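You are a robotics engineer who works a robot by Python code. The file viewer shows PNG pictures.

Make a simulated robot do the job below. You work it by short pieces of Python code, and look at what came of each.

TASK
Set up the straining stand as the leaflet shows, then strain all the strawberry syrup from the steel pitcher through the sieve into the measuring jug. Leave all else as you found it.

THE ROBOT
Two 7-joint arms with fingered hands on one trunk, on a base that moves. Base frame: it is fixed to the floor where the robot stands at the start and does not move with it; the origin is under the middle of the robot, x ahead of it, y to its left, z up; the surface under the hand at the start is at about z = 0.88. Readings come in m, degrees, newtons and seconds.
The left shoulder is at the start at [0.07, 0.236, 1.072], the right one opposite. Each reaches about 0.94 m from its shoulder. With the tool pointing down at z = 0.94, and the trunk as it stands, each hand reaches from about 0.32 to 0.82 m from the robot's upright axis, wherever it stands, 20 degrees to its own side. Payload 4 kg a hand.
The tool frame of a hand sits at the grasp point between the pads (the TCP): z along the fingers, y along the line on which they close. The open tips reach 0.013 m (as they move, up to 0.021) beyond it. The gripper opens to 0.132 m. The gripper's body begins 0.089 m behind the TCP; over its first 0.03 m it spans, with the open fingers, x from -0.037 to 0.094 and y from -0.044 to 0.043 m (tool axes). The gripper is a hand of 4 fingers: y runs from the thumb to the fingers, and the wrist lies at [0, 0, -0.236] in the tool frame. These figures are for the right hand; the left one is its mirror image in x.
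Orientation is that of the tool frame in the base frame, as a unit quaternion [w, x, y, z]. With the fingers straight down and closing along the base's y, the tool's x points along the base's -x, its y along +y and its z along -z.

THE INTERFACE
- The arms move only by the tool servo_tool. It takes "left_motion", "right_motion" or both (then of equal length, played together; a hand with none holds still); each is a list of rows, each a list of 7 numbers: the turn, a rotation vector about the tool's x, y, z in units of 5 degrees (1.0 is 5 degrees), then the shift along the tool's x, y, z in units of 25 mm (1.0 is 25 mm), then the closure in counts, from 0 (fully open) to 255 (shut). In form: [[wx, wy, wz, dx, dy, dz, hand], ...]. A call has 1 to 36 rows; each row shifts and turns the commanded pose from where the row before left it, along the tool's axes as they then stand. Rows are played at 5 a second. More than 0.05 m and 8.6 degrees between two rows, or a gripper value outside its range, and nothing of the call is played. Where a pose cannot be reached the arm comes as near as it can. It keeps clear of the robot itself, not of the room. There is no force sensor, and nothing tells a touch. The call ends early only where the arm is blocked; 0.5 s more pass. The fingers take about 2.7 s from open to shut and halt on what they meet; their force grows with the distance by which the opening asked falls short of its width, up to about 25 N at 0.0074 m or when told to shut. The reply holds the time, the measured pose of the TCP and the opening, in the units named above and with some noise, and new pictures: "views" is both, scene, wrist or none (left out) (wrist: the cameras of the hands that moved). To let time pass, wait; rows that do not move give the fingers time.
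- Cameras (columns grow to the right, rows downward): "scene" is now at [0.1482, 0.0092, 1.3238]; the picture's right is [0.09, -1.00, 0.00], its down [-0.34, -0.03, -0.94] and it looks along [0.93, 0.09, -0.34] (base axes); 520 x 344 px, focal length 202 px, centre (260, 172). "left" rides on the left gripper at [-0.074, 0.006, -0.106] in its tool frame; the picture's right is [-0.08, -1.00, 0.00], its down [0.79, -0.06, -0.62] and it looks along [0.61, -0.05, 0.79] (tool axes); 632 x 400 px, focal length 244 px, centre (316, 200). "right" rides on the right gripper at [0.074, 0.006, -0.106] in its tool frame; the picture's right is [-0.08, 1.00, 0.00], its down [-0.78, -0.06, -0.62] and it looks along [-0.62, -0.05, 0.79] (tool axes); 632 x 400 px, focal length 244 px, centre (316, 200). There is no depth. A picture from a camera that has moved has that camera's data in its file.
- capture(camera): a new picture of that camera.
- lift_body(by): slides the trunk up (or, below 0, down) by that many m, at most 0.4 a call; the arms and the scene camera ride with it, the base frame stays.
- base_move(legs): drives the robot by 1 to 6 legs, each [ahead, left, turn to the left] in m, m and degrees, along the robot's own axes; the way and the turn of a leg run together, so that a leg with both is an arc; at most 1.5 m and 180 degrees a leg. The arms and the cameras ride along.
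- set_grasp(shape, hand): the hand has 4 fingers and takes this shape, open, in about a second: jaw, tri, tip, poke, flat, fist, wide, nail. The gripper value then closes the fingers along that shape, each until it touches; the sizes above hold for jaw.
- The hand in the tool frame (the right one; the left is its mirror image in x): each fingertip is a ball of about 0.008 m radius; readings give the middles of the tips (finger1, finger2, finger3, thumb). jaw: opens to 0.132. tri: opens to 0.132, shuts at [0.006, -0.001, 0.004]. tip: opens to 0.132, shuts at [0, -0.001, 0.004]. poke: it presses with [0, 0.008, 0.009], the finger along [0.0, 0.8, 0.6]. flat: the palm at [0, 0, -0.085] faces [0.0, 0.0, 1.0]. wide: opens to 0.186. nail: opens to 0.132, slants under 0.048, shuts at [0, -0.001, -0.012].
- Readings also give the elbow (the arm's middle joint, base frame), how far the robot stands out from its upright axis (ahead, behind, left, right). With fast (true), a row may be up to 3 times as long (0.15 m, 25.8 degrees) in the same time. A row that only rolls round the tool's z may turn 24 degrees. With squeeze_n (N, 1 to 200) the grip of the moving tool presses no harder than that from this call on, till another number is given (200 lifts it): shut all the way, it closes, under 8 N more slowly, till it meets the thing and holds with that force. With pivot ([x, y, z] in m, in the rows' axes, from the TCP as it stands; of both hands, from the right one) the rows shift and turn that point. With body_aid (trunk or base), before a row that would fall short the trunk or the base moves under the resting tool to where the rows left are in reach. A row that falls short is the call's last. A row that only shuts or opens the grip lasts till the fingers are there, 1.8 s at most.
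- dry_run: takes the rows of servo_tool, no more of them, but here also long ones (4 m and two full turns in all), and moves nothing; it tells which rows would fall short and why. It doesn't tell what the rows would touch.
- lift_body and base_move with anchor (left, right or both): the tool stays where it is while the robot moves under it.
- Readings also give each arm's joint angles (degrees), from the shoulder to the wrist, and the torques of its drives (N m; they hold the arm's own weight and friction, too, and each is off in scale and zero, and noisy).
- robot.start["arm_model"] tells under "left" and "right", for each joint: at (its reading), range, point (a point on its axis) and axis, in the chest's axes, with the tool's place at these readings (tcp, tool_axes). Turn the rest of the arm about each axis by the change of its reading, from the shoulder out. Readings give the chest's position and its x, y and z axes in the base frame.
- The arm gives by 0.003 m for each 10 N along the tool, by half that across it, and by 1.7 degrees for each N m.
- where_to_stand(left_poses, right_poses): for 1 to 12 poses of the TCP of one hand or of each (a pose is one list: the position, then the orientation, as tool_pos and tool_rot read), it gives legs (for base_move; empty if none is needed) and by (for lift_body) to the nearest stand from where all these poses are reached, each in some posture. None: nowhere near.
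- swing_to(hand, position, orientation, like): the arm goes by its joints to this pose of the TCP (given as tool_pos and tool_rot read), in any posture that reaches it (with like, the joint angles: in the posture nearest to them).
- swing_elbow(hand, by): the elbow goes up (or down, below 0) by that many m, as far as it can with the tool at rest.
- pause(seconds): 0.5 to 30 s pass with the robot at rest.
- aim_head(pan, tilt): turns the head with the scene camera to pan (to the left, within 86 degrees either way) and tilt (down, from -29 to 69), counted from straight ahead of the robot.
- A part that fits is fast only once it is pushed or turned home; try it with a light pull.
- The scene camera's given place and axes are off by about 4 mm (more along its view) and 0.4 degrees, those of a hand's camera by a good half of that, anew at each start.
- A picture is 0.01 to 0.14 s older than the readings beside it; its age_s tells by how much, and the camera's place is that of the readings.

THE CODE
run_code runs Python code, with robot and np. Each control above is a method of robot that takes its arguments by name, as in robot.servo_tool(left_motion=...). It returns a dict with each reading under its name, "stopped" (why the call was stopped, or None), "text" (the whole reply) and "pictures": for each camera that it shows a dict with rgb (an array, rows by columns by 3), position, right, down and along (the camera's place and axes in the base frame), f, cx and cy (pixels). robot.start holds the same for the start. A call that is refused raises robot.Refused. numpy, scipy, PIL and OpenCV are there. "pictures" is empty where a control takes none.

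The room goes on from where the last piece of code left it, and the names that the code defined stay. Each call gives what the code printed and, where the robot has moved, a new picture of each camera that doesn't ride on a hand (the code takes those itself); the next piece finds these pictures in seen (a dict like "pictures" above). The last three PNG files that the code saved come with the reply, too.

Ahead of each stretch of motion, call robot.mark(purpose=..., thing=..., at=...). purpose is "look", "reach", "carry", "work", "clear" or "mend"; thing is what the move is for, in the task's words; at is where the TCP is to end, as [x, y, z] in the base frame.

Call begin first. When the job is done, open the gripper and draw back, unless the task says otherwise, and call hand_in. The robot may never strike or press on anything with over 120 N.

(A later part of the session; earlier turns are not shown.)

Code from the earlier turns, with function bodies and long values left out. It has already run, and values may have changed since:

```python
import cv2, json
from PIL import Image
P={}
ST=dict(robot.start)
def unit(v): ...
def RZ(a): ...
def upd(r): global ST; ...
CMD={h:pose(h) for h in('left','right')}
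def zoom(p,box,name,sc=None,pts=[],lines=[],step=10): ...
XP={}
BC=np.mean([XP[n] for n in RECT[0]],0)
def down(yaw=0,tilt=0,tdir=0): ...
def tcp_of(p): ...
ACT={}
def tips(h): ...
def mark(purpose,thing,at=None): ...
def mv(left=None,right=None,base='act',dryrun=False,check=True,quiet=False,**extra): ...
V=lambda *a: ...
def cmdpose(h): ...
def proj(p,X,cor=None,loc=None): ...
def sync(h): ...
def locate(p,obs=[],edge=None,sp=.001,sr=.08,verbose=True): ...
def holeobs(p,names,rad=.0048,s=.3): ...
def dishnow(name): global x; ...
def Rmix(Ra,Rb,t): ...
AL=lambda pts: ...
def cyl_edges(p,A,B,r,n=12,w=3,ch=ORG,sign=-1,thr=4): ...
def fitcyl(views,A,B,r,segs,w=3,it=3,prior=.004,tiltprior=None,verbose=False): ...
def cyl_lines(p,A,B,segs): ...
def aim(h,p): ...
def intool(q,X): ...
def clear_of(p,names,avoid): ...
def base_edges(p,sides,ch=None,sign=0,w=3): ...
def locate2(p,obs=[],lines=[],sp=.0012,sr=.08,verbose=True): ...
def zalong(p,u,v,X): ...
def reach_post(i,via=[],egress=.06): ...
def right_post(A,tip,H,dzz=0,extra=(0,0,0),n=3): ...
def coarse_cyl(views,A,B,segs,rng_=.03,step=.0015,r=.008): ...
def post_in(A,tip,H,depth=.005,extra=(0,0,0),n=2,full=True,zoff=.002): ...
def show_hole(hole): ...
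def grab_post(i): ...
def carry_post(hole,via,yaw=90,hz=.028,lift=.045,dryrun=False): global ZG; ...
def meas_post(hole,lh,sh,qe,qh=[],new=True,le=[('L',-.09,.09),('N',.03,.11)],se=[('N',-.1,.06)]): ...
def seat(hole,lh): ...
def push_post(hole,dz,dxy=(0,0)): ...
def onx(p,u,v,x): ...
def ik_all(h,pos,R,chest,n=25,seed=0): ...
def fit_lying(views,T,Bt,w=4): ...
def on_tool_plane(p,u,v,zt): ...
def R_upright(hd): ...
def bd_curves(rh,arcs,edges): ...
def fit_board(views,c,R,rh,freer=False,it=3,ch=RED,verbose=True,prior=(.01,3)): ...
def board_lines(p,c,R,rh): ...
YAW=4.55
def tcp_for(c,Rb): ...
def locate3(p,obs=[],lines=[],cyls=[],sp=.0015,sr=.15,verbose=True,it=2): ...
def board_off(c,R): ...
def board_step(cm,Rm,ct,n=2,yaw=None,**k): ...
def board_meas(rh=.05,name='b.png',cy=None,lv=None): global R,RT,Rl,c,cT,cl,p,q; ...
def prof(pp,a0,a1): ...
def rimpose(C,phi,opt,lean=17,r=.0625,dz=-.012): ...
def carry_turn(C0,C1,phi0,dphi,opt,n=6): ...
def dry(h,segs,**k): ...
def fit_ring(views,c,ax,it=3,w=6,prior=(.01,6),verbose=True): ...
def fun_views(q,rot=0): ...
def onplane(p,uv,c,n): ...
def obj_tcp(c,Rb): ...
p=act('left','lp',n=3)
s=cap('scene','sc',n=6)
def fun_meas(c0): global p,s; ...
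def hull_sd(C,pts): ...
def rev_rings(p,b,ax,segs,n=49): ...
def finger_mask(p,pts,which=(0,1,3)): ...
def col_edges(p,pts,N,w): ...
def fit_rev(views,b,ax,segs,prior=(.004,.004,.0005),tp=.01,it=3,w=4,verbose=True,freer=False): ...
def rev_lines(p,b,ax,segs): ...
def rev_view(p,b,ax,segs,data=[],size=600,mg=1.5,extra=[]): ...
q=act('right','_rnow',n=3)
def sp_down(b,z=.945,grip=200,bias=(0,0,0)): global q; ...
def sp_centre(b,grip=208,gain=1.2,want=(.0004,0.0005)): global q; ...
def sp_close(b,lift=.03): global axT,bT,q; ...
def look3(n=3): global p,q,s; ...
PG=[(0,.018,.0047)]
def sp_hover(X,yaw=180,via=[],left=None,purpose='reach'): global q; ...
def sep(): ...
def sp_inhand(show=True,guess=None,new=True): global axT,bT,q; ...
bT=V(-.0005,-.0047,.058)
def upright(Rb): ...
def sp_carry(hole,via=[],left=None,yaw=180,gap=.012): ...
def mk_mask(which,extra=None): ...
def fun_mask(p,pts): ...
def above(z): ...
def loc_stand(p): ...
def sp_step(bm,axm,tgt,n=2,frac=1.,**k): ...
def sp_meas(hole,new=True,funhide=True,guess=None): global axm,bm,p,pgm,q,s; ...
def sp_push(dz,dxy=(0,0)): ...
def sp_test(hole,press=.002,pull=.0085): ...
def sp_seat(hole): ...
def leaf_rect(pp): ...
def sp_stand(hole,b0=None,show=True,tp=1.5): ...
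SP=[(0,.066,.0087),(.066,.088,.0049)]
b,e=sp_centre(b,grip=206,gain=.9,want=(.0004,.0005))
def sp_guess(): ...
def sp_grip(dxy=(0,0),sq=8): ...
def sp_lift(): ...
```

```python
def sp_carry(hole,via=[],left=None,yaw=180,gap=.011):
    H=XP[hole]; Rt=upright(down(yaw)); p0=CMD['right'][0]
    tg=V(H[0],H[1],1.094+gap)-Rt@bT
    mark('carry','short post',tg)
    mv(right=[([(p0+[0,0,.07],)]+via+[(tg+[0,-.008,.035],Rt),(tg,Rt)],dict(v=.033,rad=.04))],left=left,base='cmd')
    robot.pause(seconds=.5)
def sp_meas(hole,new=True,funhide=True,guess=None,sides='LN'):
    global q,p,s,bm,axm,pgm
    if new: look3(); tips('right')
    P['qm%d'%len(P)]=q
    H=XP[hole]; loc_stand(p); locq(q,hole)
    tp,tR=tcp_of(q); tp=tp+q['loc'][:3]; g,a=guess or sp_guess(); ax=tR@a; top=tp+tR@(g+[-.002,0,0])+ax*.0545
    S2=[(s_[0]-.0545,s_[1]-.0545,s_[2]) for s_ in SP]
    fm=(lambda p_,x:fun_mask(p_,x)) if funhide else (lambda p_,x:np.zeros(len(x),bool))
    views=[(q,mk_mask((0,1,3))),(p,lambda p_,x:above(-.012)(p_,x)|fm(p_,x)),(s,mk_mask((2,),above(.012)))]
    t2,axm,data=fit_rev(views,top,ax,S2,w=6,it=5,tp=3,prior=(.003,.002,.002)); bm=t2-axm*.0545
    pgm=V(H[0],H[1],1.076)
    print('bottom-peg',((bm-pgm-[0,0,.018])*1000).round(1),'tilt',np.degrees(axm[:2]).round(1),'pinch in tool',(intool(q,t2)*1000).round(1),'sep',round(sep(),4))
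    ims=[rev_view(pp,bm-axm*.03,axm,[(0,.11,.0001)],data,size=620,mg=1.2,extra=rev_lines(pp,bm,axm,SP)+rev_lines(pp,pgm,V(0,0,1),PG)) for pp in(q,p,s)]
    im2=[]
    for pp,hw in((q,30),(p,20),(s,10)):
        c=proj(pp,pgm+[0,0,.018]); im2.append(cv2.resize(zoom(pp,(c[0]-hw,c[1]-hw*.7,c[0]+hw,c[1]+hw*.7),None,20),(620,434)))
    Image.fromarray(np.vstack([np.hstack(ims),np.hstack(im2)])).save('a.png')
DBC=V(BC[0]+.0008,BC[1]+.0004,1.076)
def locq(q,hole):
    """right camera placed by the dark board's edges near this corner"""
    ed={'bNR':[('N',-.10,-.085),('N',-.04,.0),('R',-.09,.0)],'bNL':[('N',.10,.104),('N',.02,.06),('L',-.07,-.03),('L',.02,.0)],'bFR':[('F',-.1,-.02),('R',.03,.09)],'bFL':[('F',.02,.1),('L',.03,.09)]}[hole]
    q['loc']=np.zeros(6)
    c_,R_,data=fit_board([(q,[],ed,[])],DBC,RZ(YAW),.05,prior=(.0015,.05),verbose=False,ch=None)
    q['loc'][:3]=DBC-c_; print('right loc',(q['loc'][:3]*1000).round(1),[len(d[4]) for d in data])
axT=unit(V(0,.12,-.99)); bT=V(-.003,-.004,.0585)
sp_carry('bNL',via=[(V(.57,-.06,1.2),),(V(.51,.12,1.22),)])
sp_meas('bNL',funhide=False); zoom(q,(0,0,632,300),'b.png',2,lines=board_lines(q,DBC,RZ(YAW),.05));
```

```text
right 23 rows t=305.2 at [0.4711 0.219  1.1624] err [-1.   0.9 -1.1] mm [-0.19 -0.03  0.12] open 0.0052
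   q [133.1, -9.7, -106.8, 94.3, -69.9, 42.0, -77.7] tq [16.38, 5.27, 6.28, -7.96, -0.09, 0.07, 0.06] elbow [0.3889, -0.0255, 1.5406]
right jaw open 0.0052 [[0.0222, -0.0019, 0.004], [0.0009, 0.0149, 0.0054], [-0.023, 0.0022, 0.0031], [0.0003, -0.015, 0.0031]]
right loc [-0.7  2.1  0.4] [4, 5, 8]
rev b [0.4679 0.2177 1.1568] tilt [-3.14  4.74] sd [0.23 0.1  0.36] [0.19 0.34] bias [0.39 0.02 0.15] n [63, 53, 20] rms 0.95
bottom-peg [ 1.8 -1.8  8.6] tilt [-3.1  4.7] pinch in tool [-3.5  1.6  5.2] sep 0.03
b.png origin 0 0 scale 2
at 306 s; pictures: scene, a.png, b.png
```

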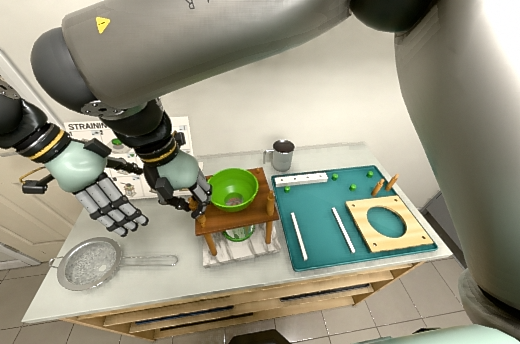

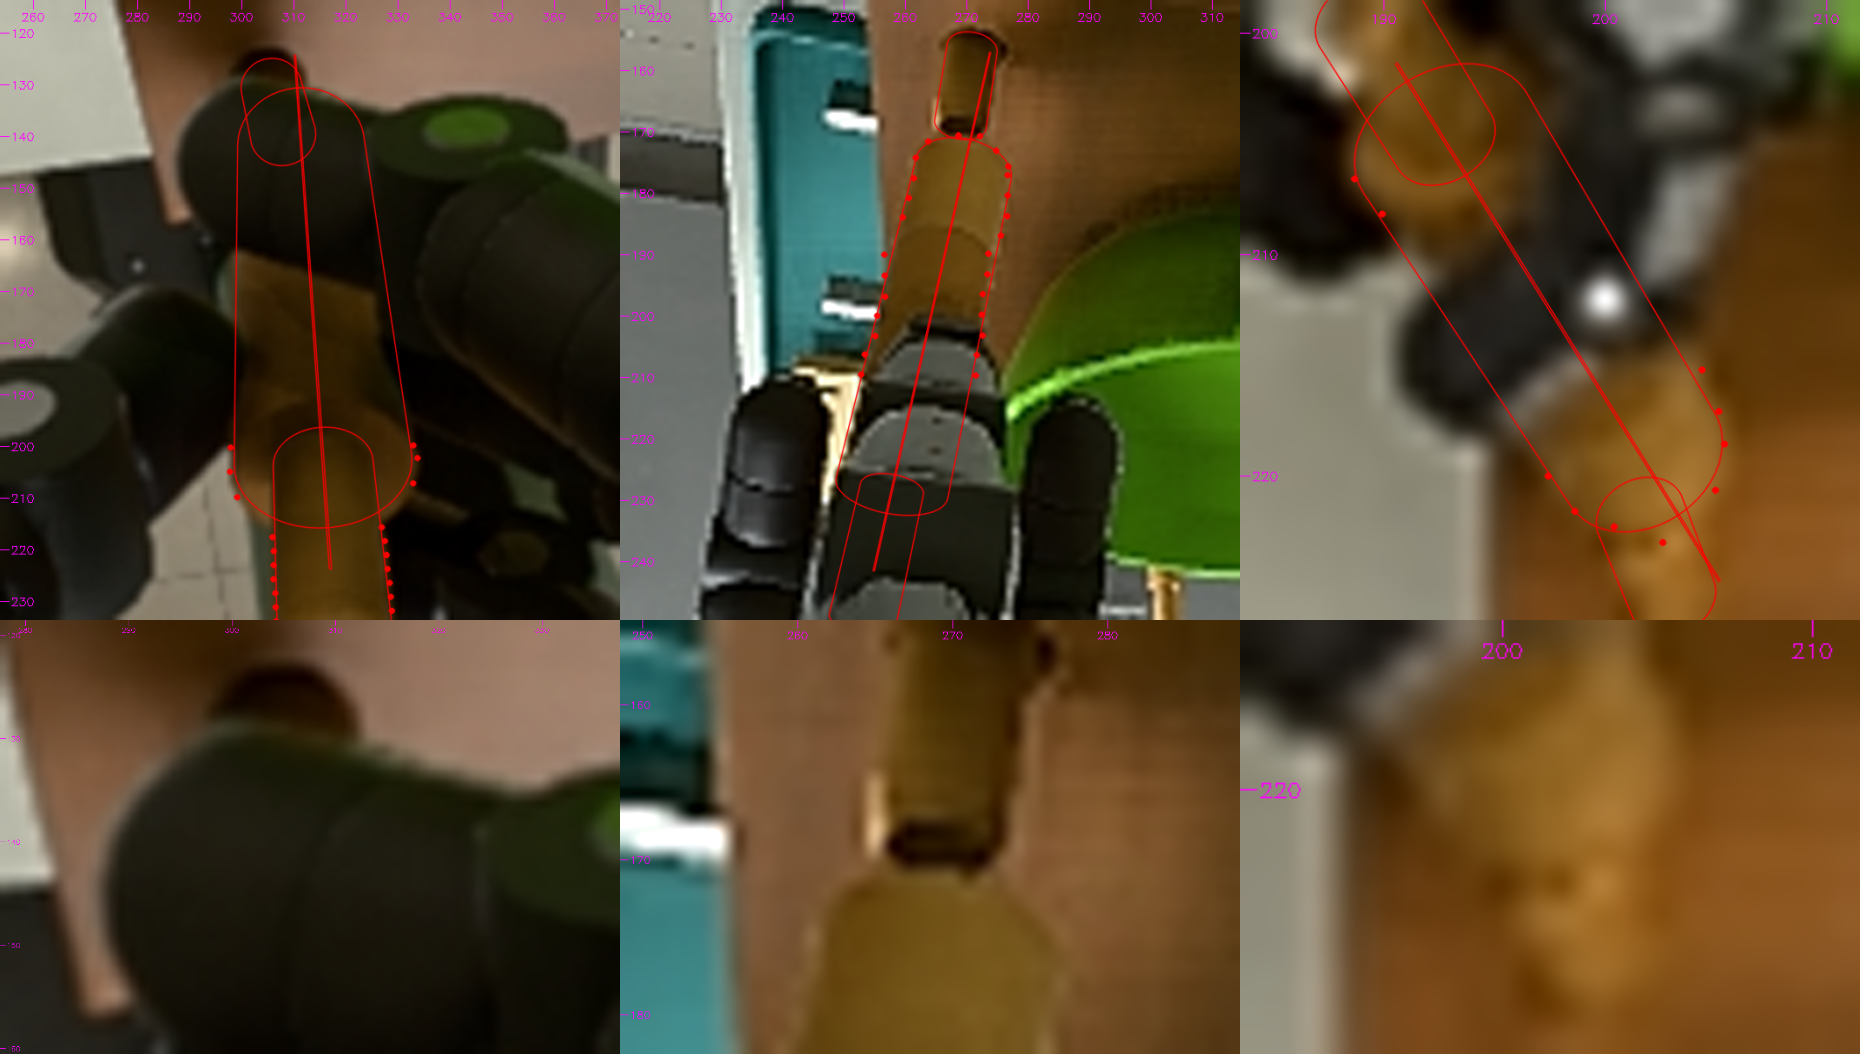

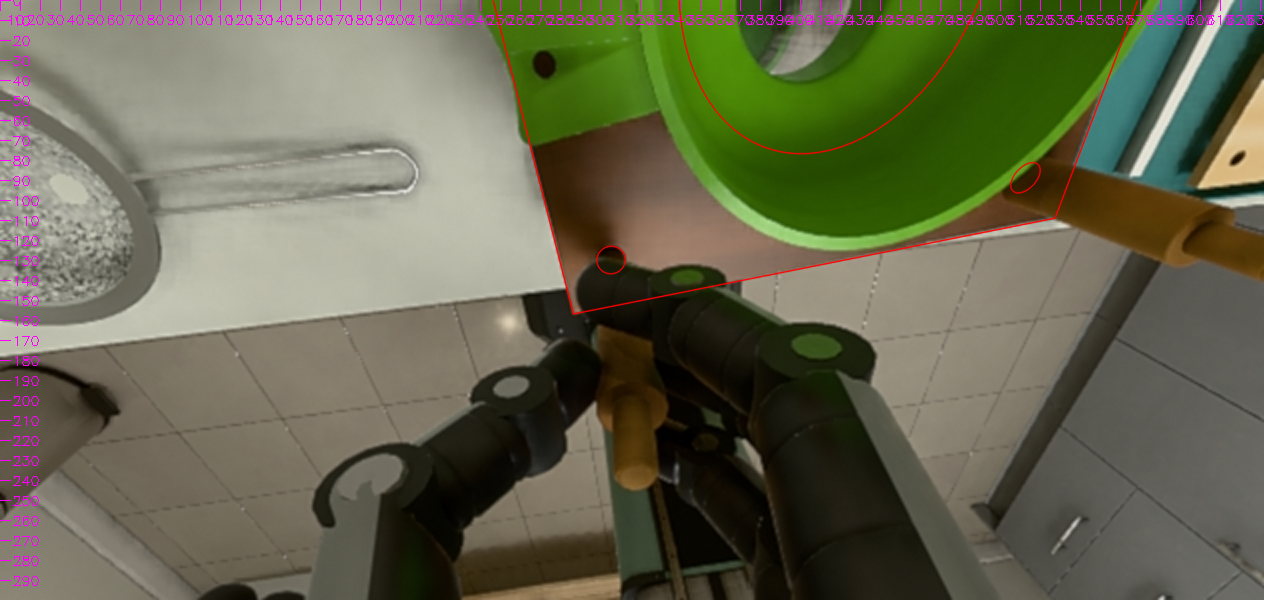

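```python
H=XP['bNL']
sp_step(bm,axm,V(H[0]+.0003,H[1],1.0972),n=3)
sp_meas('bNL',funhide=False)
```

```text
shift [ 1.7 -3.1 -5.4]
right 3 rows t=306.7 at [0.4728 0.2148 1.1563] err [-1.  -0.2 -1.9] mm [-0.23 -0.23  0.15] open 0.0052
   q [130.9, -5.0, -106.8, 96.7, -66.0, 41.1, -77.1] tq [17.92, 4.53, 6.93, -7.63, 0.01, 0.13, 0.03] elbow [0.3988, -0.0537, 1.5332]
right jaw open 0.0052 [[0.0222, -0.0019, 0.004], [0.0009, 0.0149, 0.0054], [-0.023, 0.0022, 0.0031], [0.0003, -0.015, 0.0031]]
right loc [0.1 1.6 0. ] [7, 7]
rev b [0.4698 0.2146 1.1519] tilt [0.3 0. ] sd [0.2  0.13 0.3 ] [0.27 0.3 ] bias [ 0.3  -0.18 -0.03] n [63, 50, 22] rms 0.95
bottom-peg [ 0.4 -0.4  3.4] tilt [0.3 0. ] pinch in tool [-2.9  1.6  4.6] sep 0.03
at 307 s; pictures: scene, a.png
```

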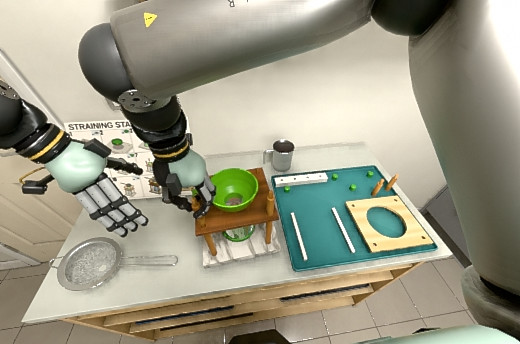

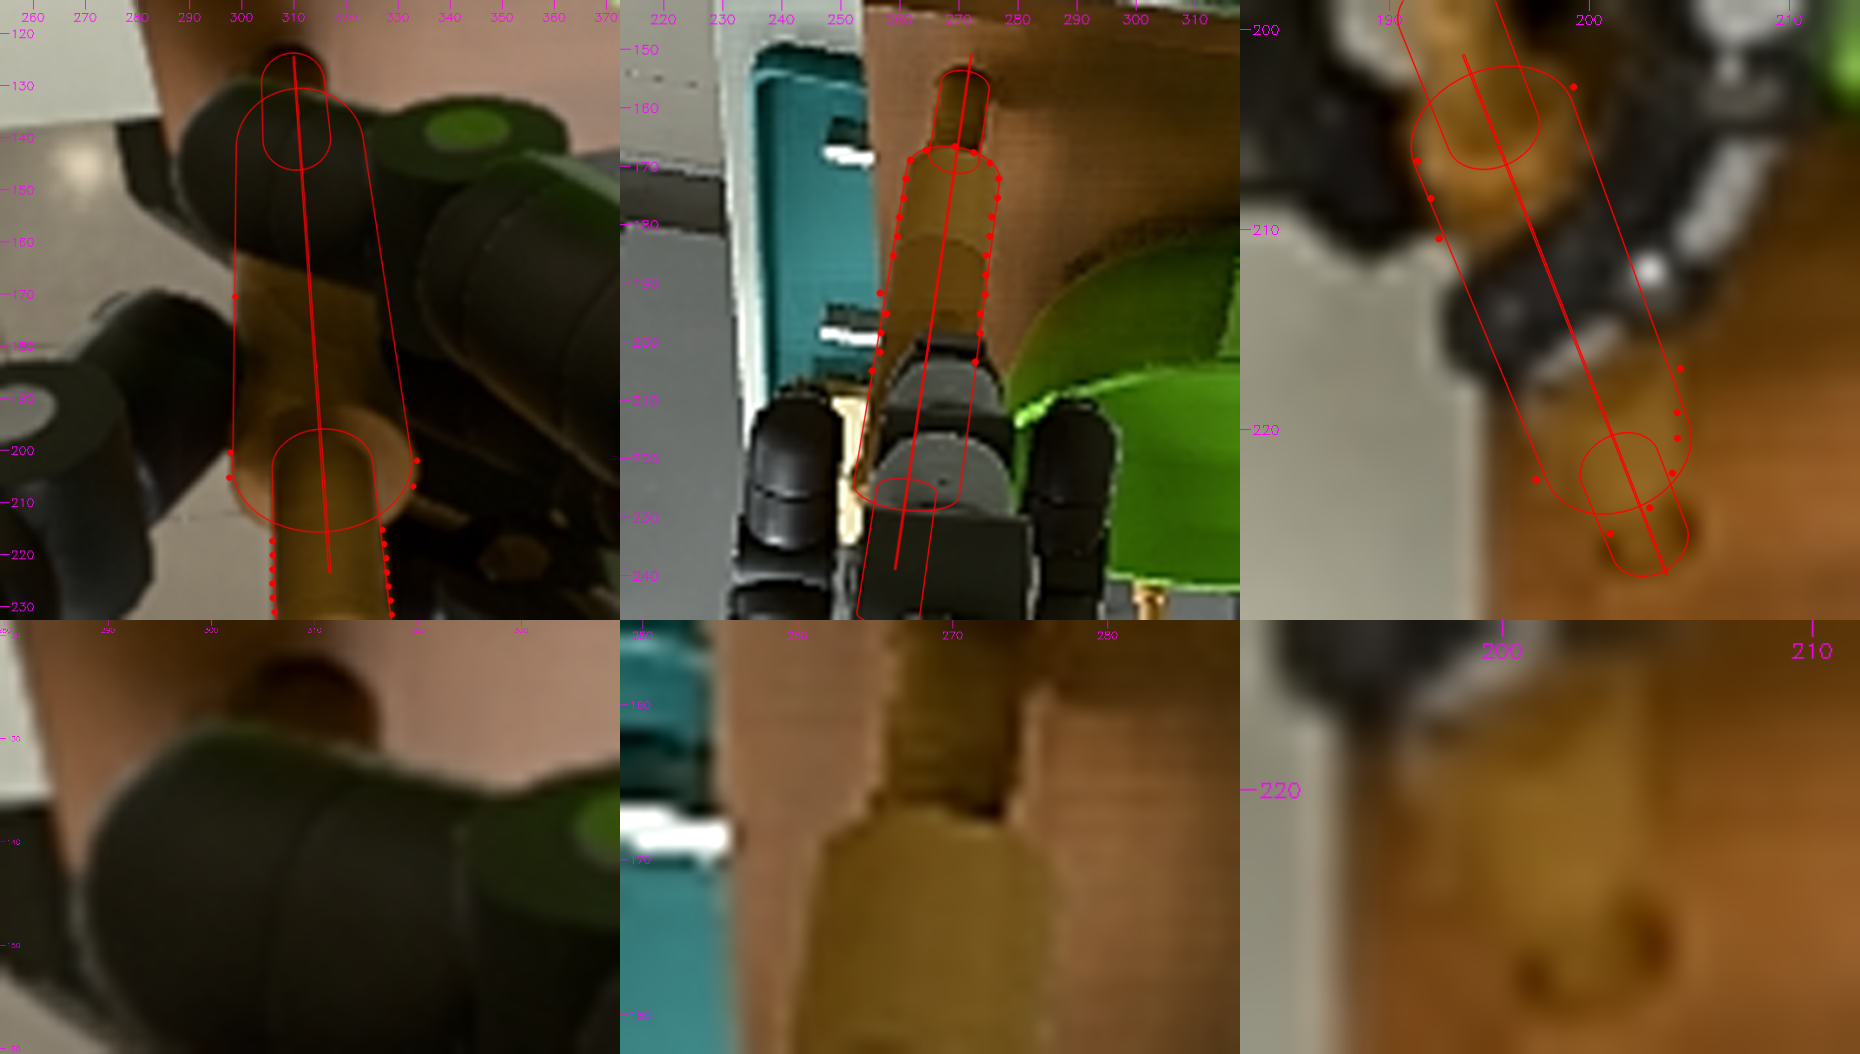

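```python
def sp_enter(hole,dxy=(0,0),funhide=True):
    gap=bm[2]-1.094; p0=CMD['right'][0]
    mv(right=[([(p0+[dxy[0],dxy[1],-min(.002,gap/2)],),(p0+[dxy[0],dxy[1],-gap-.006],)],dict(n=3,ease=False))],base='cmd')
    sp_meas(hole,funhide=funhide); return bm[2]<1.0905
def sp_finish(hole,dxy=(0,0)):
    p0=CMD['right'][0]; rest=bm[2]-1.076; ez=ACT['right'][0][2]-p0[2]
    mv(right=[([(p0+[dxy[0],dxy[1],-rest-.003+min(0,ez)],)],dict(n=3,ease=False))],base='cmd')
    sp_seat(hole)
if sp_enter('bNL',(0,.0003),False): sp_finish('bNL')
```

```text
right 3 rows t=308.1 at [0.474  0.2153 1.148 ] err [ 0.2  0.  -0.8] mm [-0.27 -0.37  0.08] open 0.0052
   q [129.9, -5.1, -107.2, 97.1, -65.6, 39.9, -76.7] tq [17.13, 4.75, 6.87, -7.23, -0.01, 0.06, 0.06] elbow [0.402, -0.0531, 1.5311]
right jaw open 0.0052 [[0.0222, -0.0019, 0.004], [0.0009, 0.0149, 0.0054], [-0.023, 0.0022, 0.0031], [0.0003, -0.015, 0.0031]]
right loc [-0.2  1.3  0.2] [4, 4, 7]
rev b [0.4701 0.2147 1.1432] tilt [0.61 0.22] sd [0.22 0.11 0.33] [0.24 0.33] bias [ 0.42 -0.04  0.24] n [63, 53, 18] rms 0.92
bottom-peg [ 0.4 -0.5 -5.3] tilt [0.6 0.2] pinch in tool [-3.5  1.6  5.2] sep 0.03
right 3 rows t=309.2 at [0.4745 0.2152 1.1329] err [ 0.6 -0.1  0.7] mm [-0.23 -0.47  0.16] open 0.0051
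   q [128.2, -5.4, -107.8, 97.6, -64.8, 37.9, -75.9] tq [15.74, 4.31, 6.0, -5.15, 0.11, 0.12, 0.09] elbow [0.4107, -0.0512, 1.5227]
right jaw open 0.0051 [[0.0222, -0.0019, 0.004], [0.0002, 0.0131, 0.004], [-0.0226, 0.0007, 0.0029], [-0.0003, -0.0143, 0.0031]]
at 309 s; pictures: scene, a.png
```

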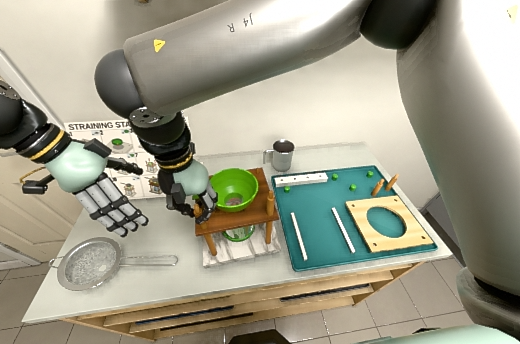

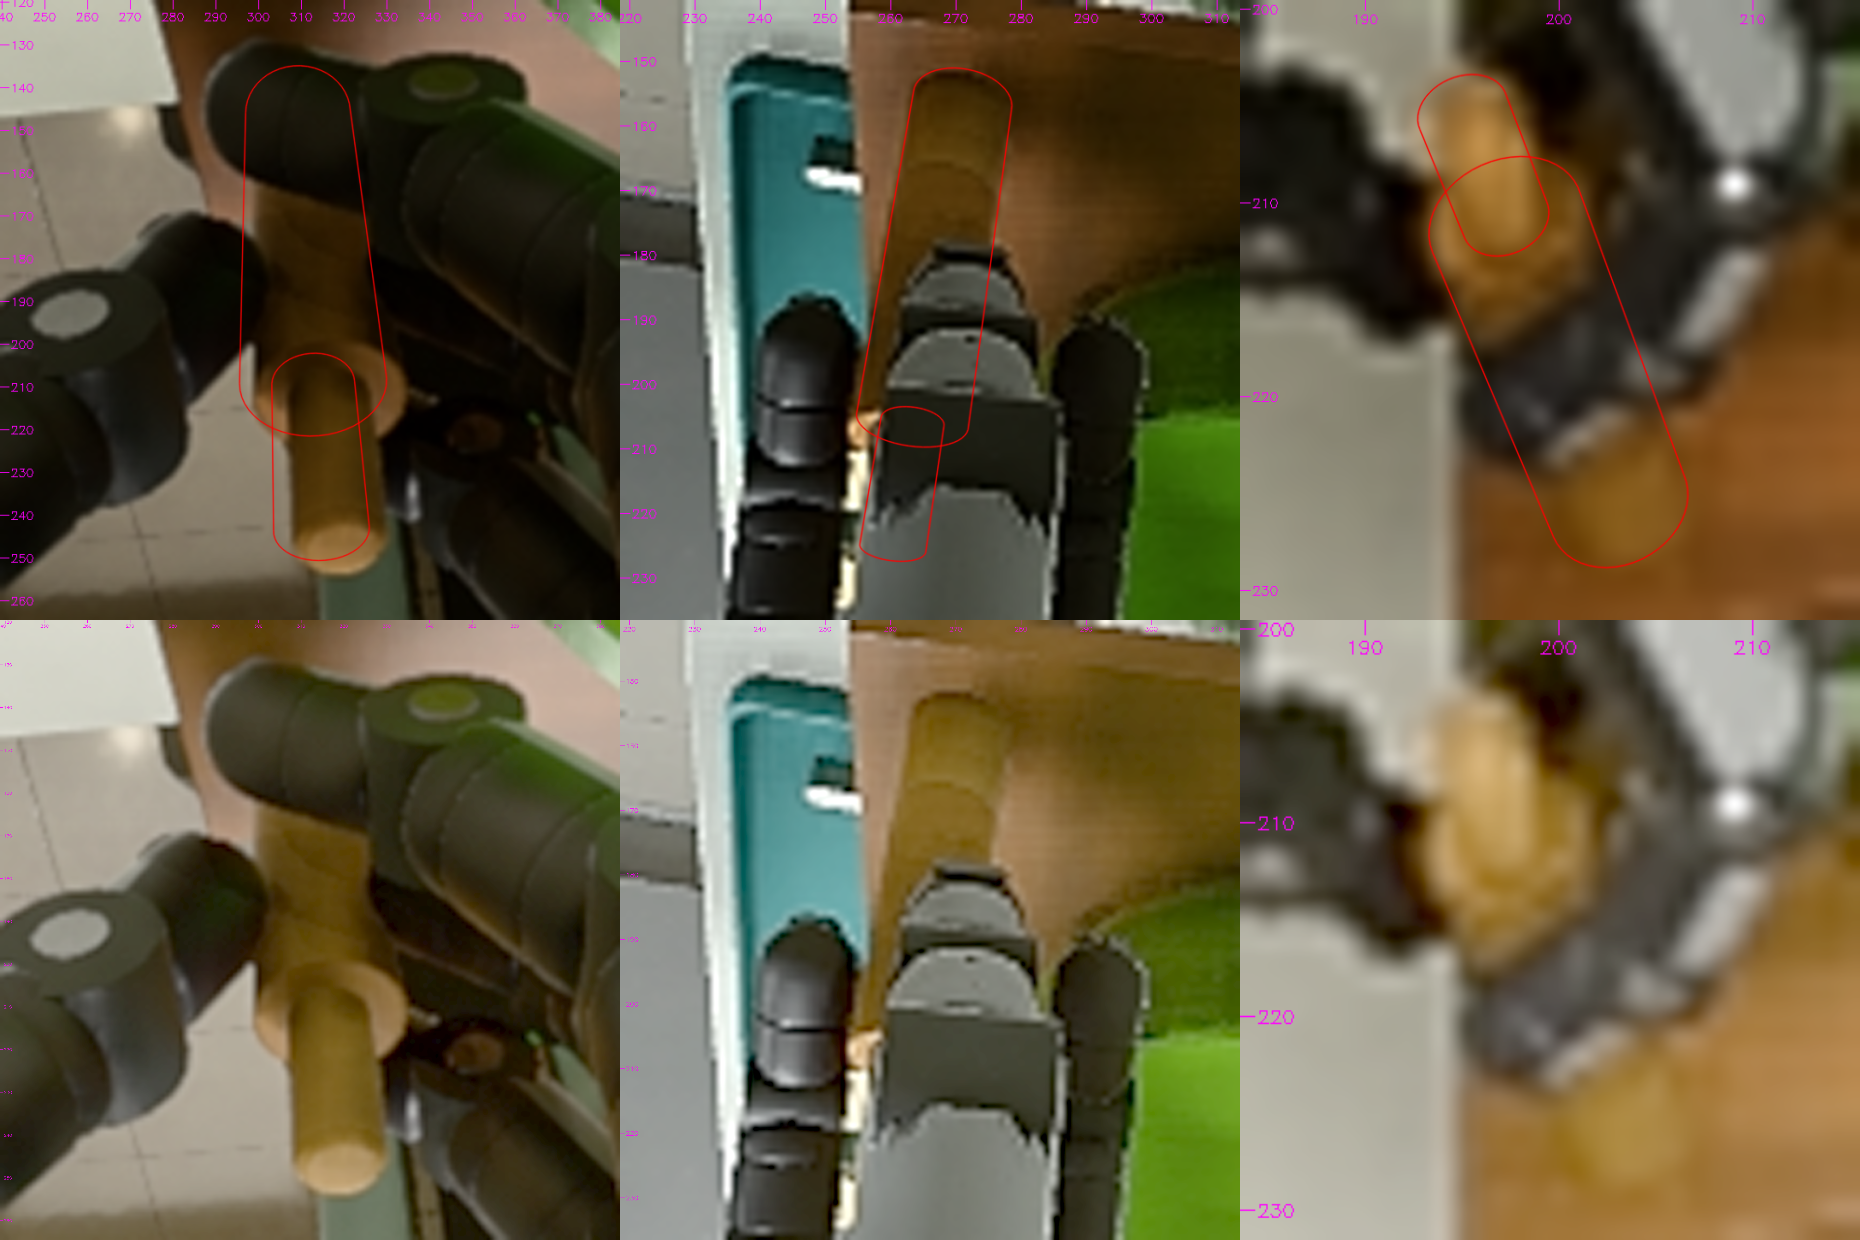

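```python
def sp_release(hole):
    H=XP[hole]; p0=CMD['right'][0]; mark('clear','short post',[H[0],H[1],1.195])
    mv(right=[([(p0+[0,0,.0015],)],dict(n=1)),203,([(V(p0[0],p0[1],1.195),None,185)],dict(n=3,ease=False))],base='cmd',squeeze_n=200)
    look3(); loc_stand(p); bq,aq=sp_stand(hole)
sp_release('bNL')
b=sp_hover(XP['s3t']+[.003,-.002,0],yaw=135,via=[(V(.53,.03,1.215),None),(V(.59,-.2,1.15),down(150))],left=[([(V(.63,.345,1.19),)],dict(n=10))])
```

```text
right 5 rows t=311.6 at [0.4745 0.214  1.1936] err [ 0.6 -1.3 -1.4] mm [-0.23  0.03  0.08] open 0.036
   q [134.4, -4.6, -105.7, 94.0, -68.5, 46.1, -80.2] tq [16.49, 4.57, 6.34, -7.99, 0.1, 0.15, 0.02] elbow [0.3859, -0.0584, 1.5515]
rev b [0.4692 0.2128 1.0762] tilt [ 0.07 -0.04] sd [0.43 0.17 0.78] [0.15 0.29] bias [0.37] n [109] rms 0.61
 peg base in tool [-2.9 -0.6 42.6]
left 20 rows t=316.6 at [0.6307 0.3445 1.1885] err [ 0.7 -0.5 -1.5] mm [ 0.01 -0.11  0.06] open 0.1318
   q [127.6, 48.4, -116.2, 96.2, -69.5, 35.8, -27.0] tq [17.49, -5.67, 8.84, -2.84, 0.54, 0.21, 0.19] elbow [0.3423, 0.5998, 1.4597]
right 20 rows t=316.6 at [ 0.6327 -0.4112  0.9924] err [ 2.  -1.7  2.4] mm [-0.15  0.11 -0.06] open 0.0395
   q [111.1, 53.8, -132.4, 67.9, -70.9, 20.5, -122.0] tq [20.35, -3.64, 7.57, -4.43, 0.02, -0.06, 0.11] elbow [0.3485, -0.3851, 1.3769]
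rev b [ 0.6289 -0.4106  0.8871] tilt [-0. -0.] sd [0.2  0.22 0.48] [0.01 0.01] bias [0.1] n [116] rms 0.7
at 317 s; pictures: scene, a.png, b.png
```

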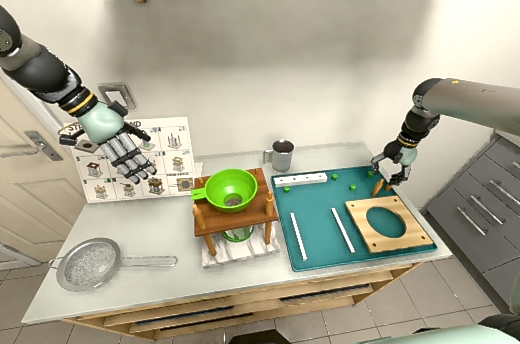

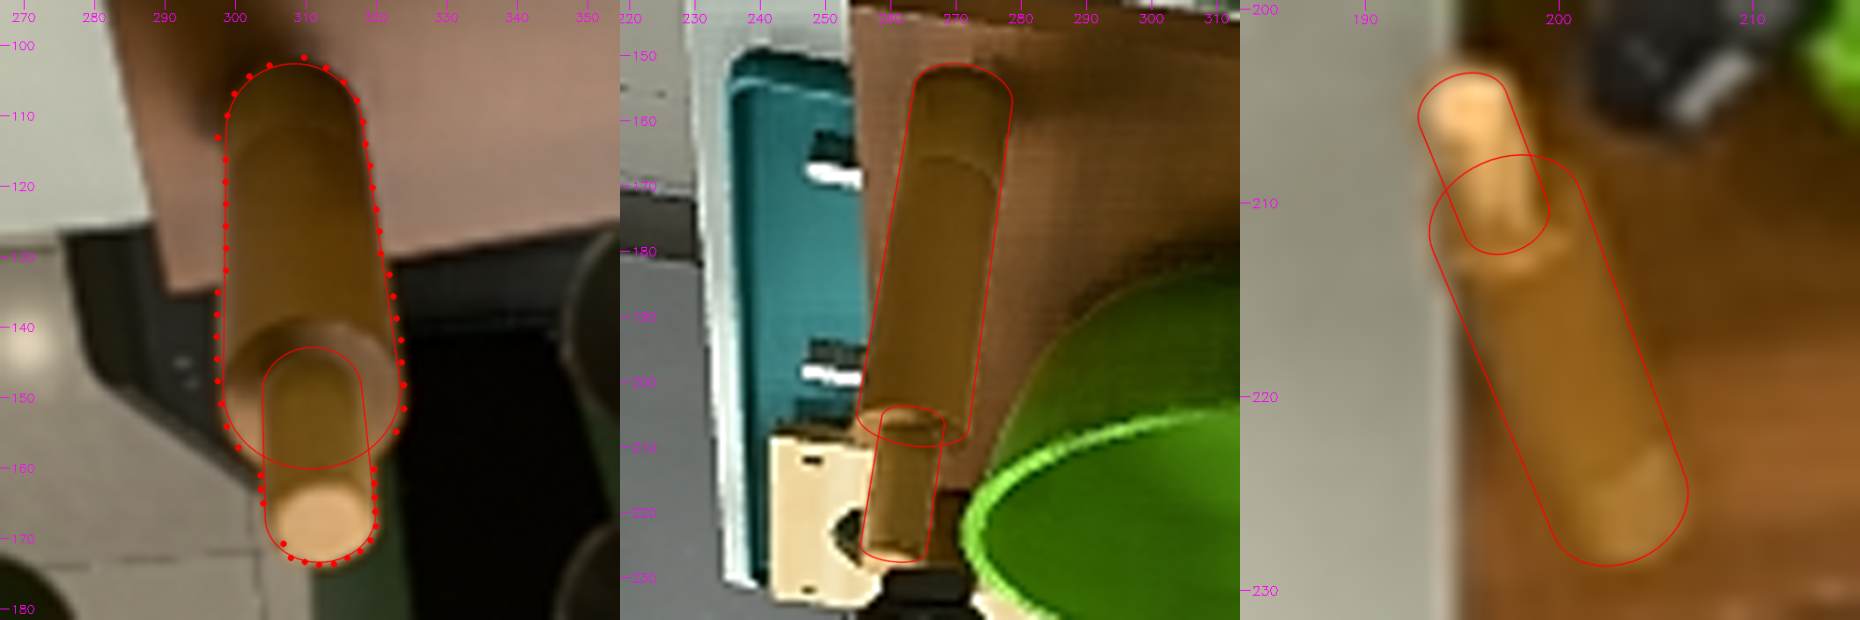

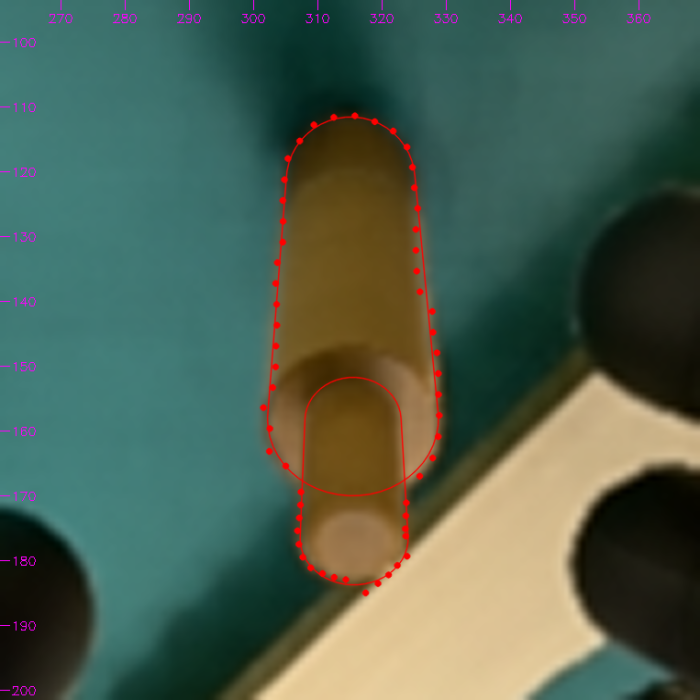

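```python
b=sp_down(b,bias=-.002*down(135)[:,0])
```

```text
right 4 rows t=317.9 at [ 0.6272 -0.4082  0.9454] err [ 1.7 -0.6  1.4] mm [-0.21  0.06 -0.1 ] open 0.0276
   q [104.0, 55.3, -128.0, 68.4, -67.9, 16.6, -121.2] tq [20.26, -2.17, 7.53, -3.7, 0.09, -0.06, 0.09] elbow [0.3506, -0.3887, 1.3502]
rev b [ 0.6301 -0.4111  0.8861] tilt [0. 0.] sd [0.3  0.37 0.61] [0.01 0.01] bias [0.08] n [121] rms 0.68
post top in tool [ 4.1 -0.   6.2]
right jaw open 0.0276 [[0.0224, 0.0208, 0.0057], [-0.0005, 0.0209, 0.005], [-0.0227, 0.022, 0.0051], [0.0005, -0.0205, 0.0031]]
at 318 s; pictures: scene, a.png
```

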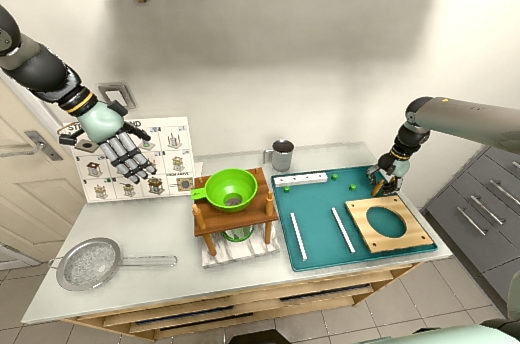

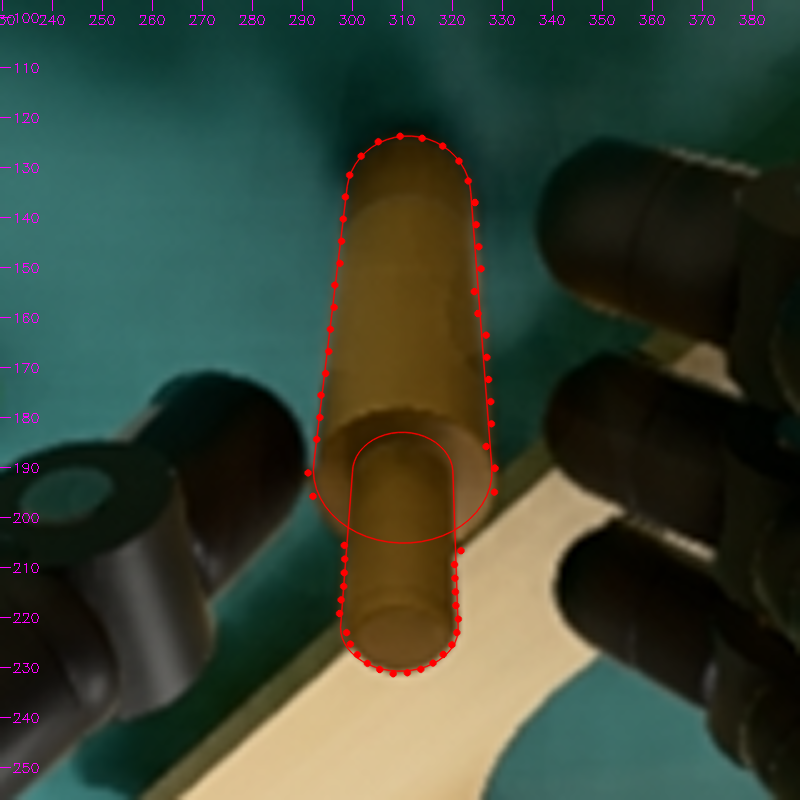

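```python
b,e=sp_centre(b,grip=204,gain=.85,want=(.0014,.0005))
if -.0003<e[0]<.0026 and abs(e[1])<.002:
    if sp_grip(): sp_lift()
```

```text
right 1 rows t=318.4 at [ 0.6288 -0.4097  0.9457] err [ 1.3 -0.8  1.7] mm [-0.12  0.15 -0.17] open 0.0261
   q [103.8, 54.9, -128.1, 67.2, -67.8, 17.2, -121.7] tq [19.76, -2.46, 7.2, -3.89, 0.04, 0.03, 0.05] elbow [0.3533, -0.3845, 1.3505]
rev b [ 0.629  -0.4101  0.8859] tilt [0. 0.] sd [0.23 0.28 0.43] [0.01 0.01] bias [-0.02] n [126] rms 0.67
post top in tool [0.5 0.2 6.8]
right 4 rows t=320.1 at [ 0.6285 -0.4096  0.9458] err [ 1.  -0.7  1.8] mm [-0.12  0.14 -0.14] open 0.0104
   q [103.8, 54.9, -128.1, 67.3, -67.8, 17.2, -121.7] tq [19.67, -2.28, 7.57, -3.96, 0.1, -0.03, 0.1] elbow [0.3533, -0.3845, 1.3505]
right jaw open 0.0104 [[0.0229, 0.0045, 0.005], [-0.0006, 0.017, 0.0053], [-0.0231, 0.0071, 0.0051], [-0.0001, -0.0184, 0.0037]]
sep 0.03543966704132532
right jaw open 0.0059 [[0.023, 0.0039, 0.0052], [0.0006, 0.0165, 0.0067], [-0.0223, 0.0048, 0.0051], [-0.0002, -0.0161, 0.0036]]
sep 0.03275683134859048
right 3 rows t=321.6 at [ 0.6279 -0.4113  0.9717] err [ 0.4 -2.4  3.7] mm [-0.17 -0.02  0.06] open 0.0078
   q [106.9, 55.4, -127.9, 68.0, -71.0, 17.4, -122.5] tq [19.42, -3.26, 7.68, -4.24, 0.0, 0.07, 0.03] elbow [0.3519, -0.3894, 1.3599]
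right jaw open 0.0078 [[0.0224, -0.0004, 0.003], [-0.0006, 0.0175, 0.0059], [-0.0233, 0.0024, 0.0032], [-0.0007, -0.0143, 0.0017]]
rev b [ 0.6256 -0.4136  0.9667] tilt [-2.09 -6.76] sd [0.53 0.56 0.98] [0.55 0.6 ] bias [0.21] n [60] rms 0.82
pinch in tool [-0.   3.2  5.1] bottom [-3.2 -2.7 57.6] [3.4252 6.3648] sep 0.0321
at 322 s; pictures: scene, a.png
```

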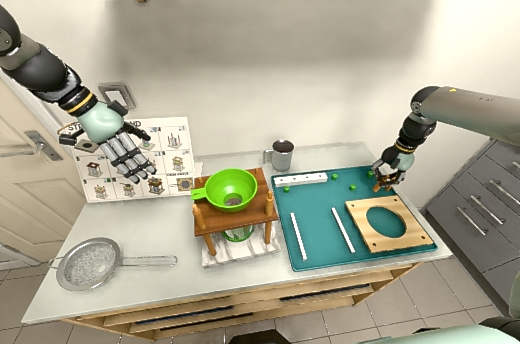

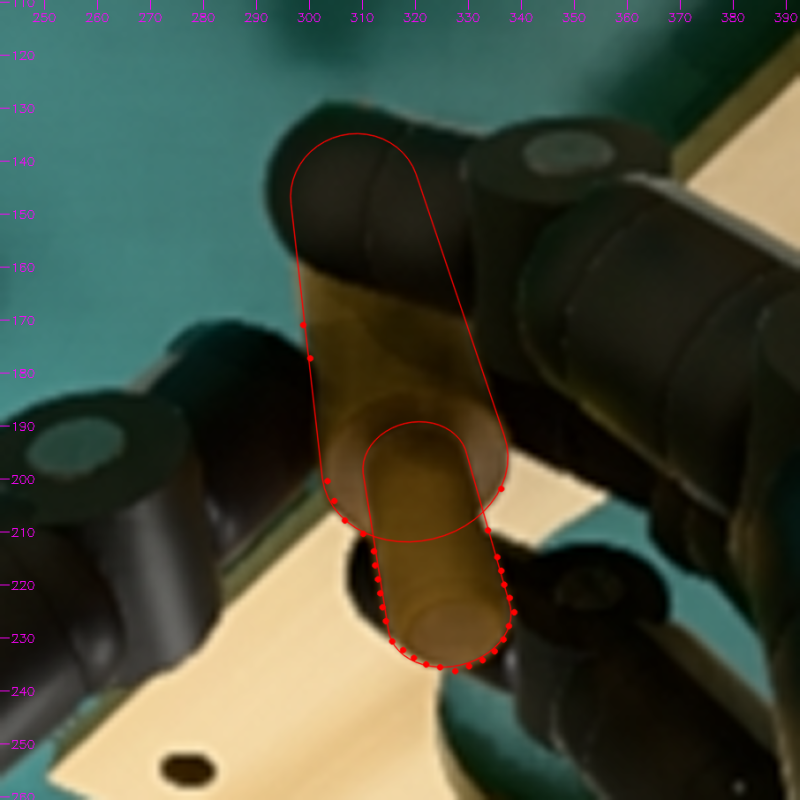

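```python
axT=unit(V(0,.07,-.99)); bT=V(0,-.002,.0585)
sp_carry('bFR',via=[(V(.63,-.15,1.16),)])
sp_meas('bFR'); zoom(q,(0,0,632,300),'b.png',2,lines=board_lines(q,DBC,RZ(YAW),.05));
```

```text
right 20 rows t=326.8 at [0.6328 0.0592 1.1625] err [ 0.7 -0.3 -1. ] mm [-0.12 -0.05 -0.1 ] open 0.0075
   q [129.5, 5.5, -124.6, 83.4, -70.1, 40.9, -108.1] tq [22.02, 2.5, 6.27, -7.51, 0.02, -0.08, 0.11] elbow [0.4147, -0.1226, 1.5239]
right jaw open 0.0075 [[0.0224, -0.0004, 0.003], [0.0002, 0.0168, 0.0054], [-0.0233, 0.0024, 0.0032], [0.0009, -0.0138, 0.0031]]
right loc [ 0.6  2.6 -0.2] [16, 8]
rev b [0.6334 0.0588 1.1571] tilt [ 2.41 -0.15] sd [0.25 0.1  0.41] [0.2  0.41] bias [ 0.34  0.59 -0.05] n [40, 59, 24] rms 1.06
bottom-peg [-1.   1.6  8.7] tilt [ 2.4 -0.1] pinch in tool [-0.2  2.7  5.5] sep 0.0307
b.png origin 0 0 scale 2
at 327 s; pictures: scene, a.png, b.png
```

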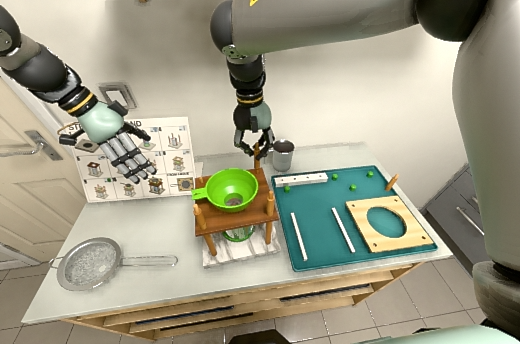

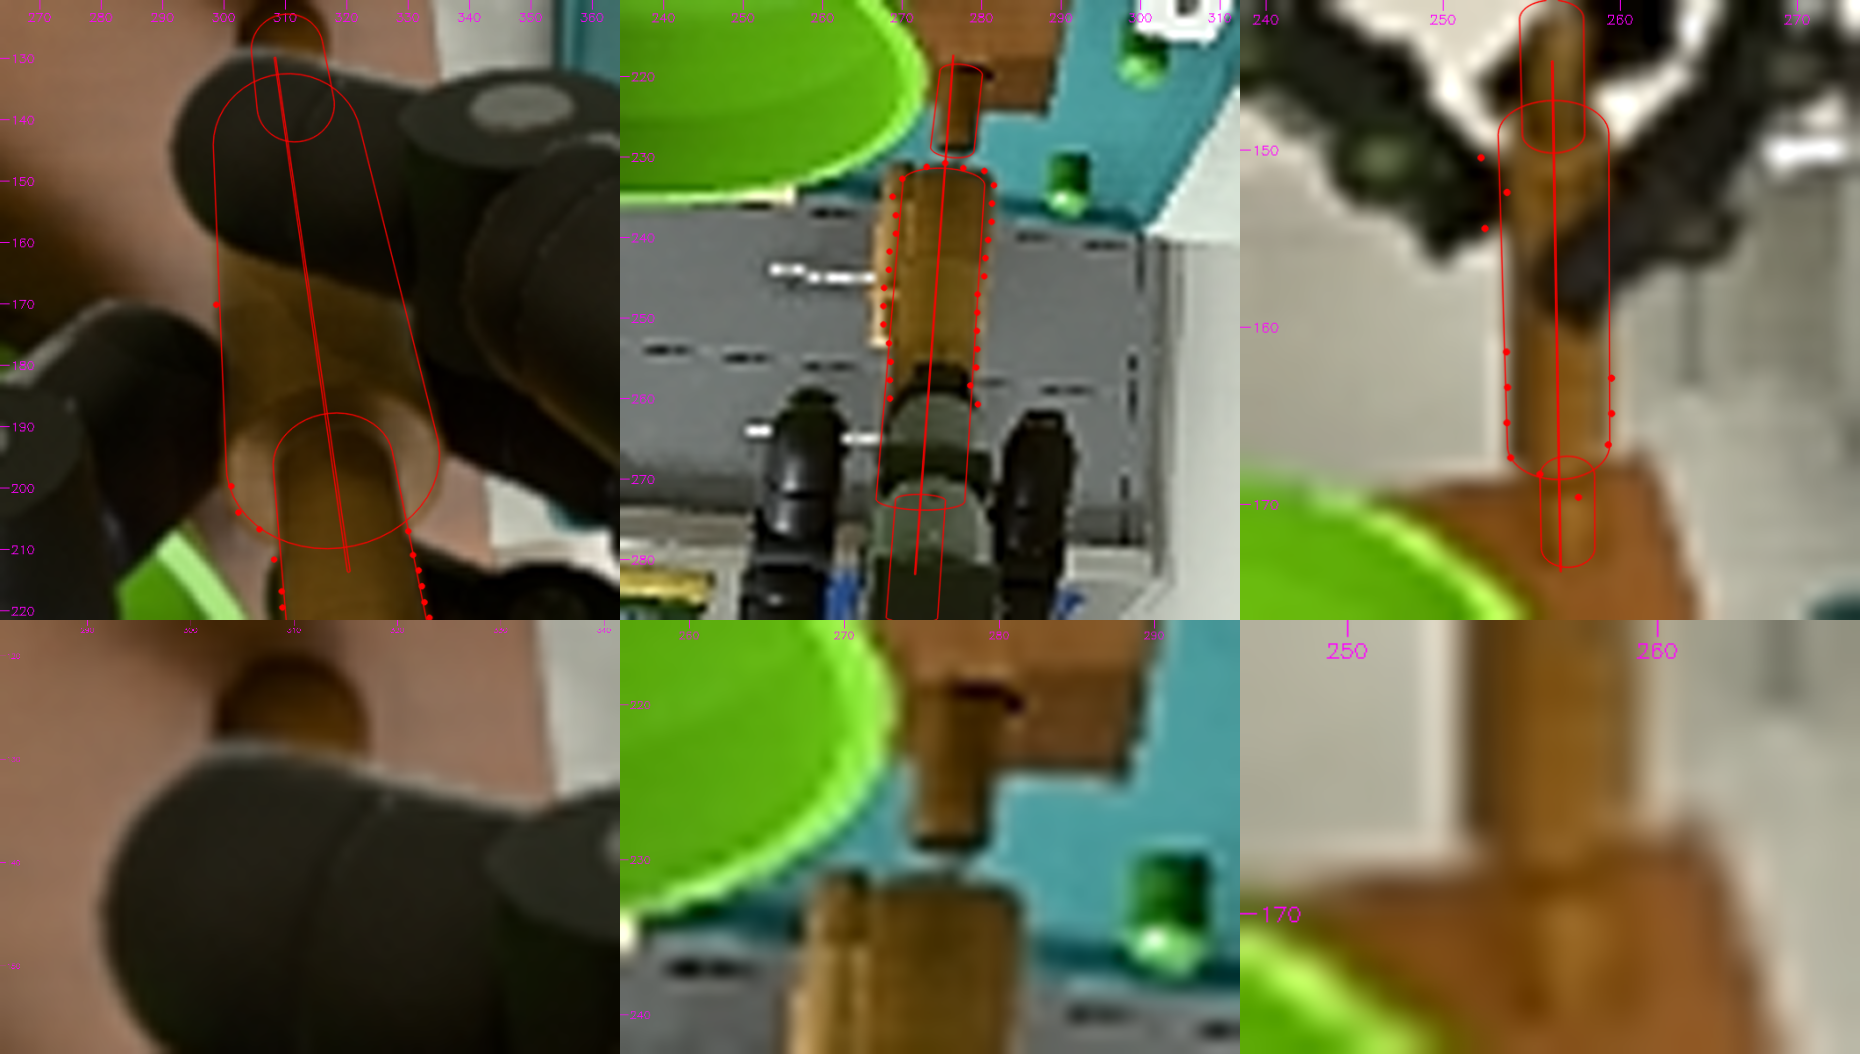

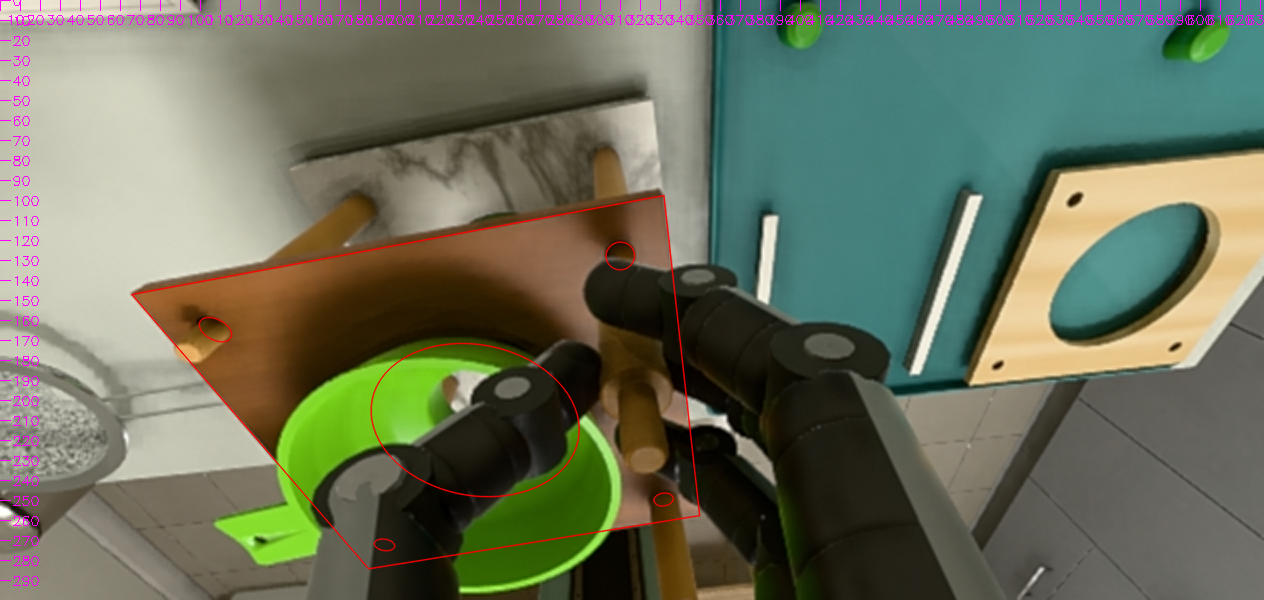

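```python
H=XP['bFR']
sp_step(bm+[.0007,0,0],unit(V(.02,0,1)),V(H[0],H[1],1.0972),n=2)
sp_meas('bFR')
```

```text
shift [-0.9 -1.6 -5.5]
right 2 rows t=328.7 at [0.6316 0.0575 1.1579] err [ 0.4 -0.4 -0.1] mm [-0.01 -0.14 -0.05] open 0.0075
   q [129.4, 7.0, -123.8, 86.0, -69.3, 38.3, -106.4] tq [21.8, 2.4, 6.38, -7.21, -0.03, -0.1, 0.11] elbow [0.4134, -0.1315, 1.5269]
right jaw open 0.0075 [[0.0224, -0.0004, 0.003], [0.0002, 0.0168, 0.0054], [-0.0233, 0.0024, 0.0032], [0.0009, -0.0138, 0.0031]]
right loc [ 0.3  1.5 -0.2] [16, 7]
rev b [0.6317 0.0558 1.1531] tilt [ 0.75 -0.19] sd [0.23 0.13 0.45] [0.25 0.46] bias [ 0.4   0.41 -0.01] n [56, 57, 23] rms 0.99
bottom-peg [-1.2 -1.4  4.6] tilt [ 0.7 -0.2] pinch in tool [-0.4  2.8  4.8] sep 0.0307
at 329 s; pictures: scene, a.png
```

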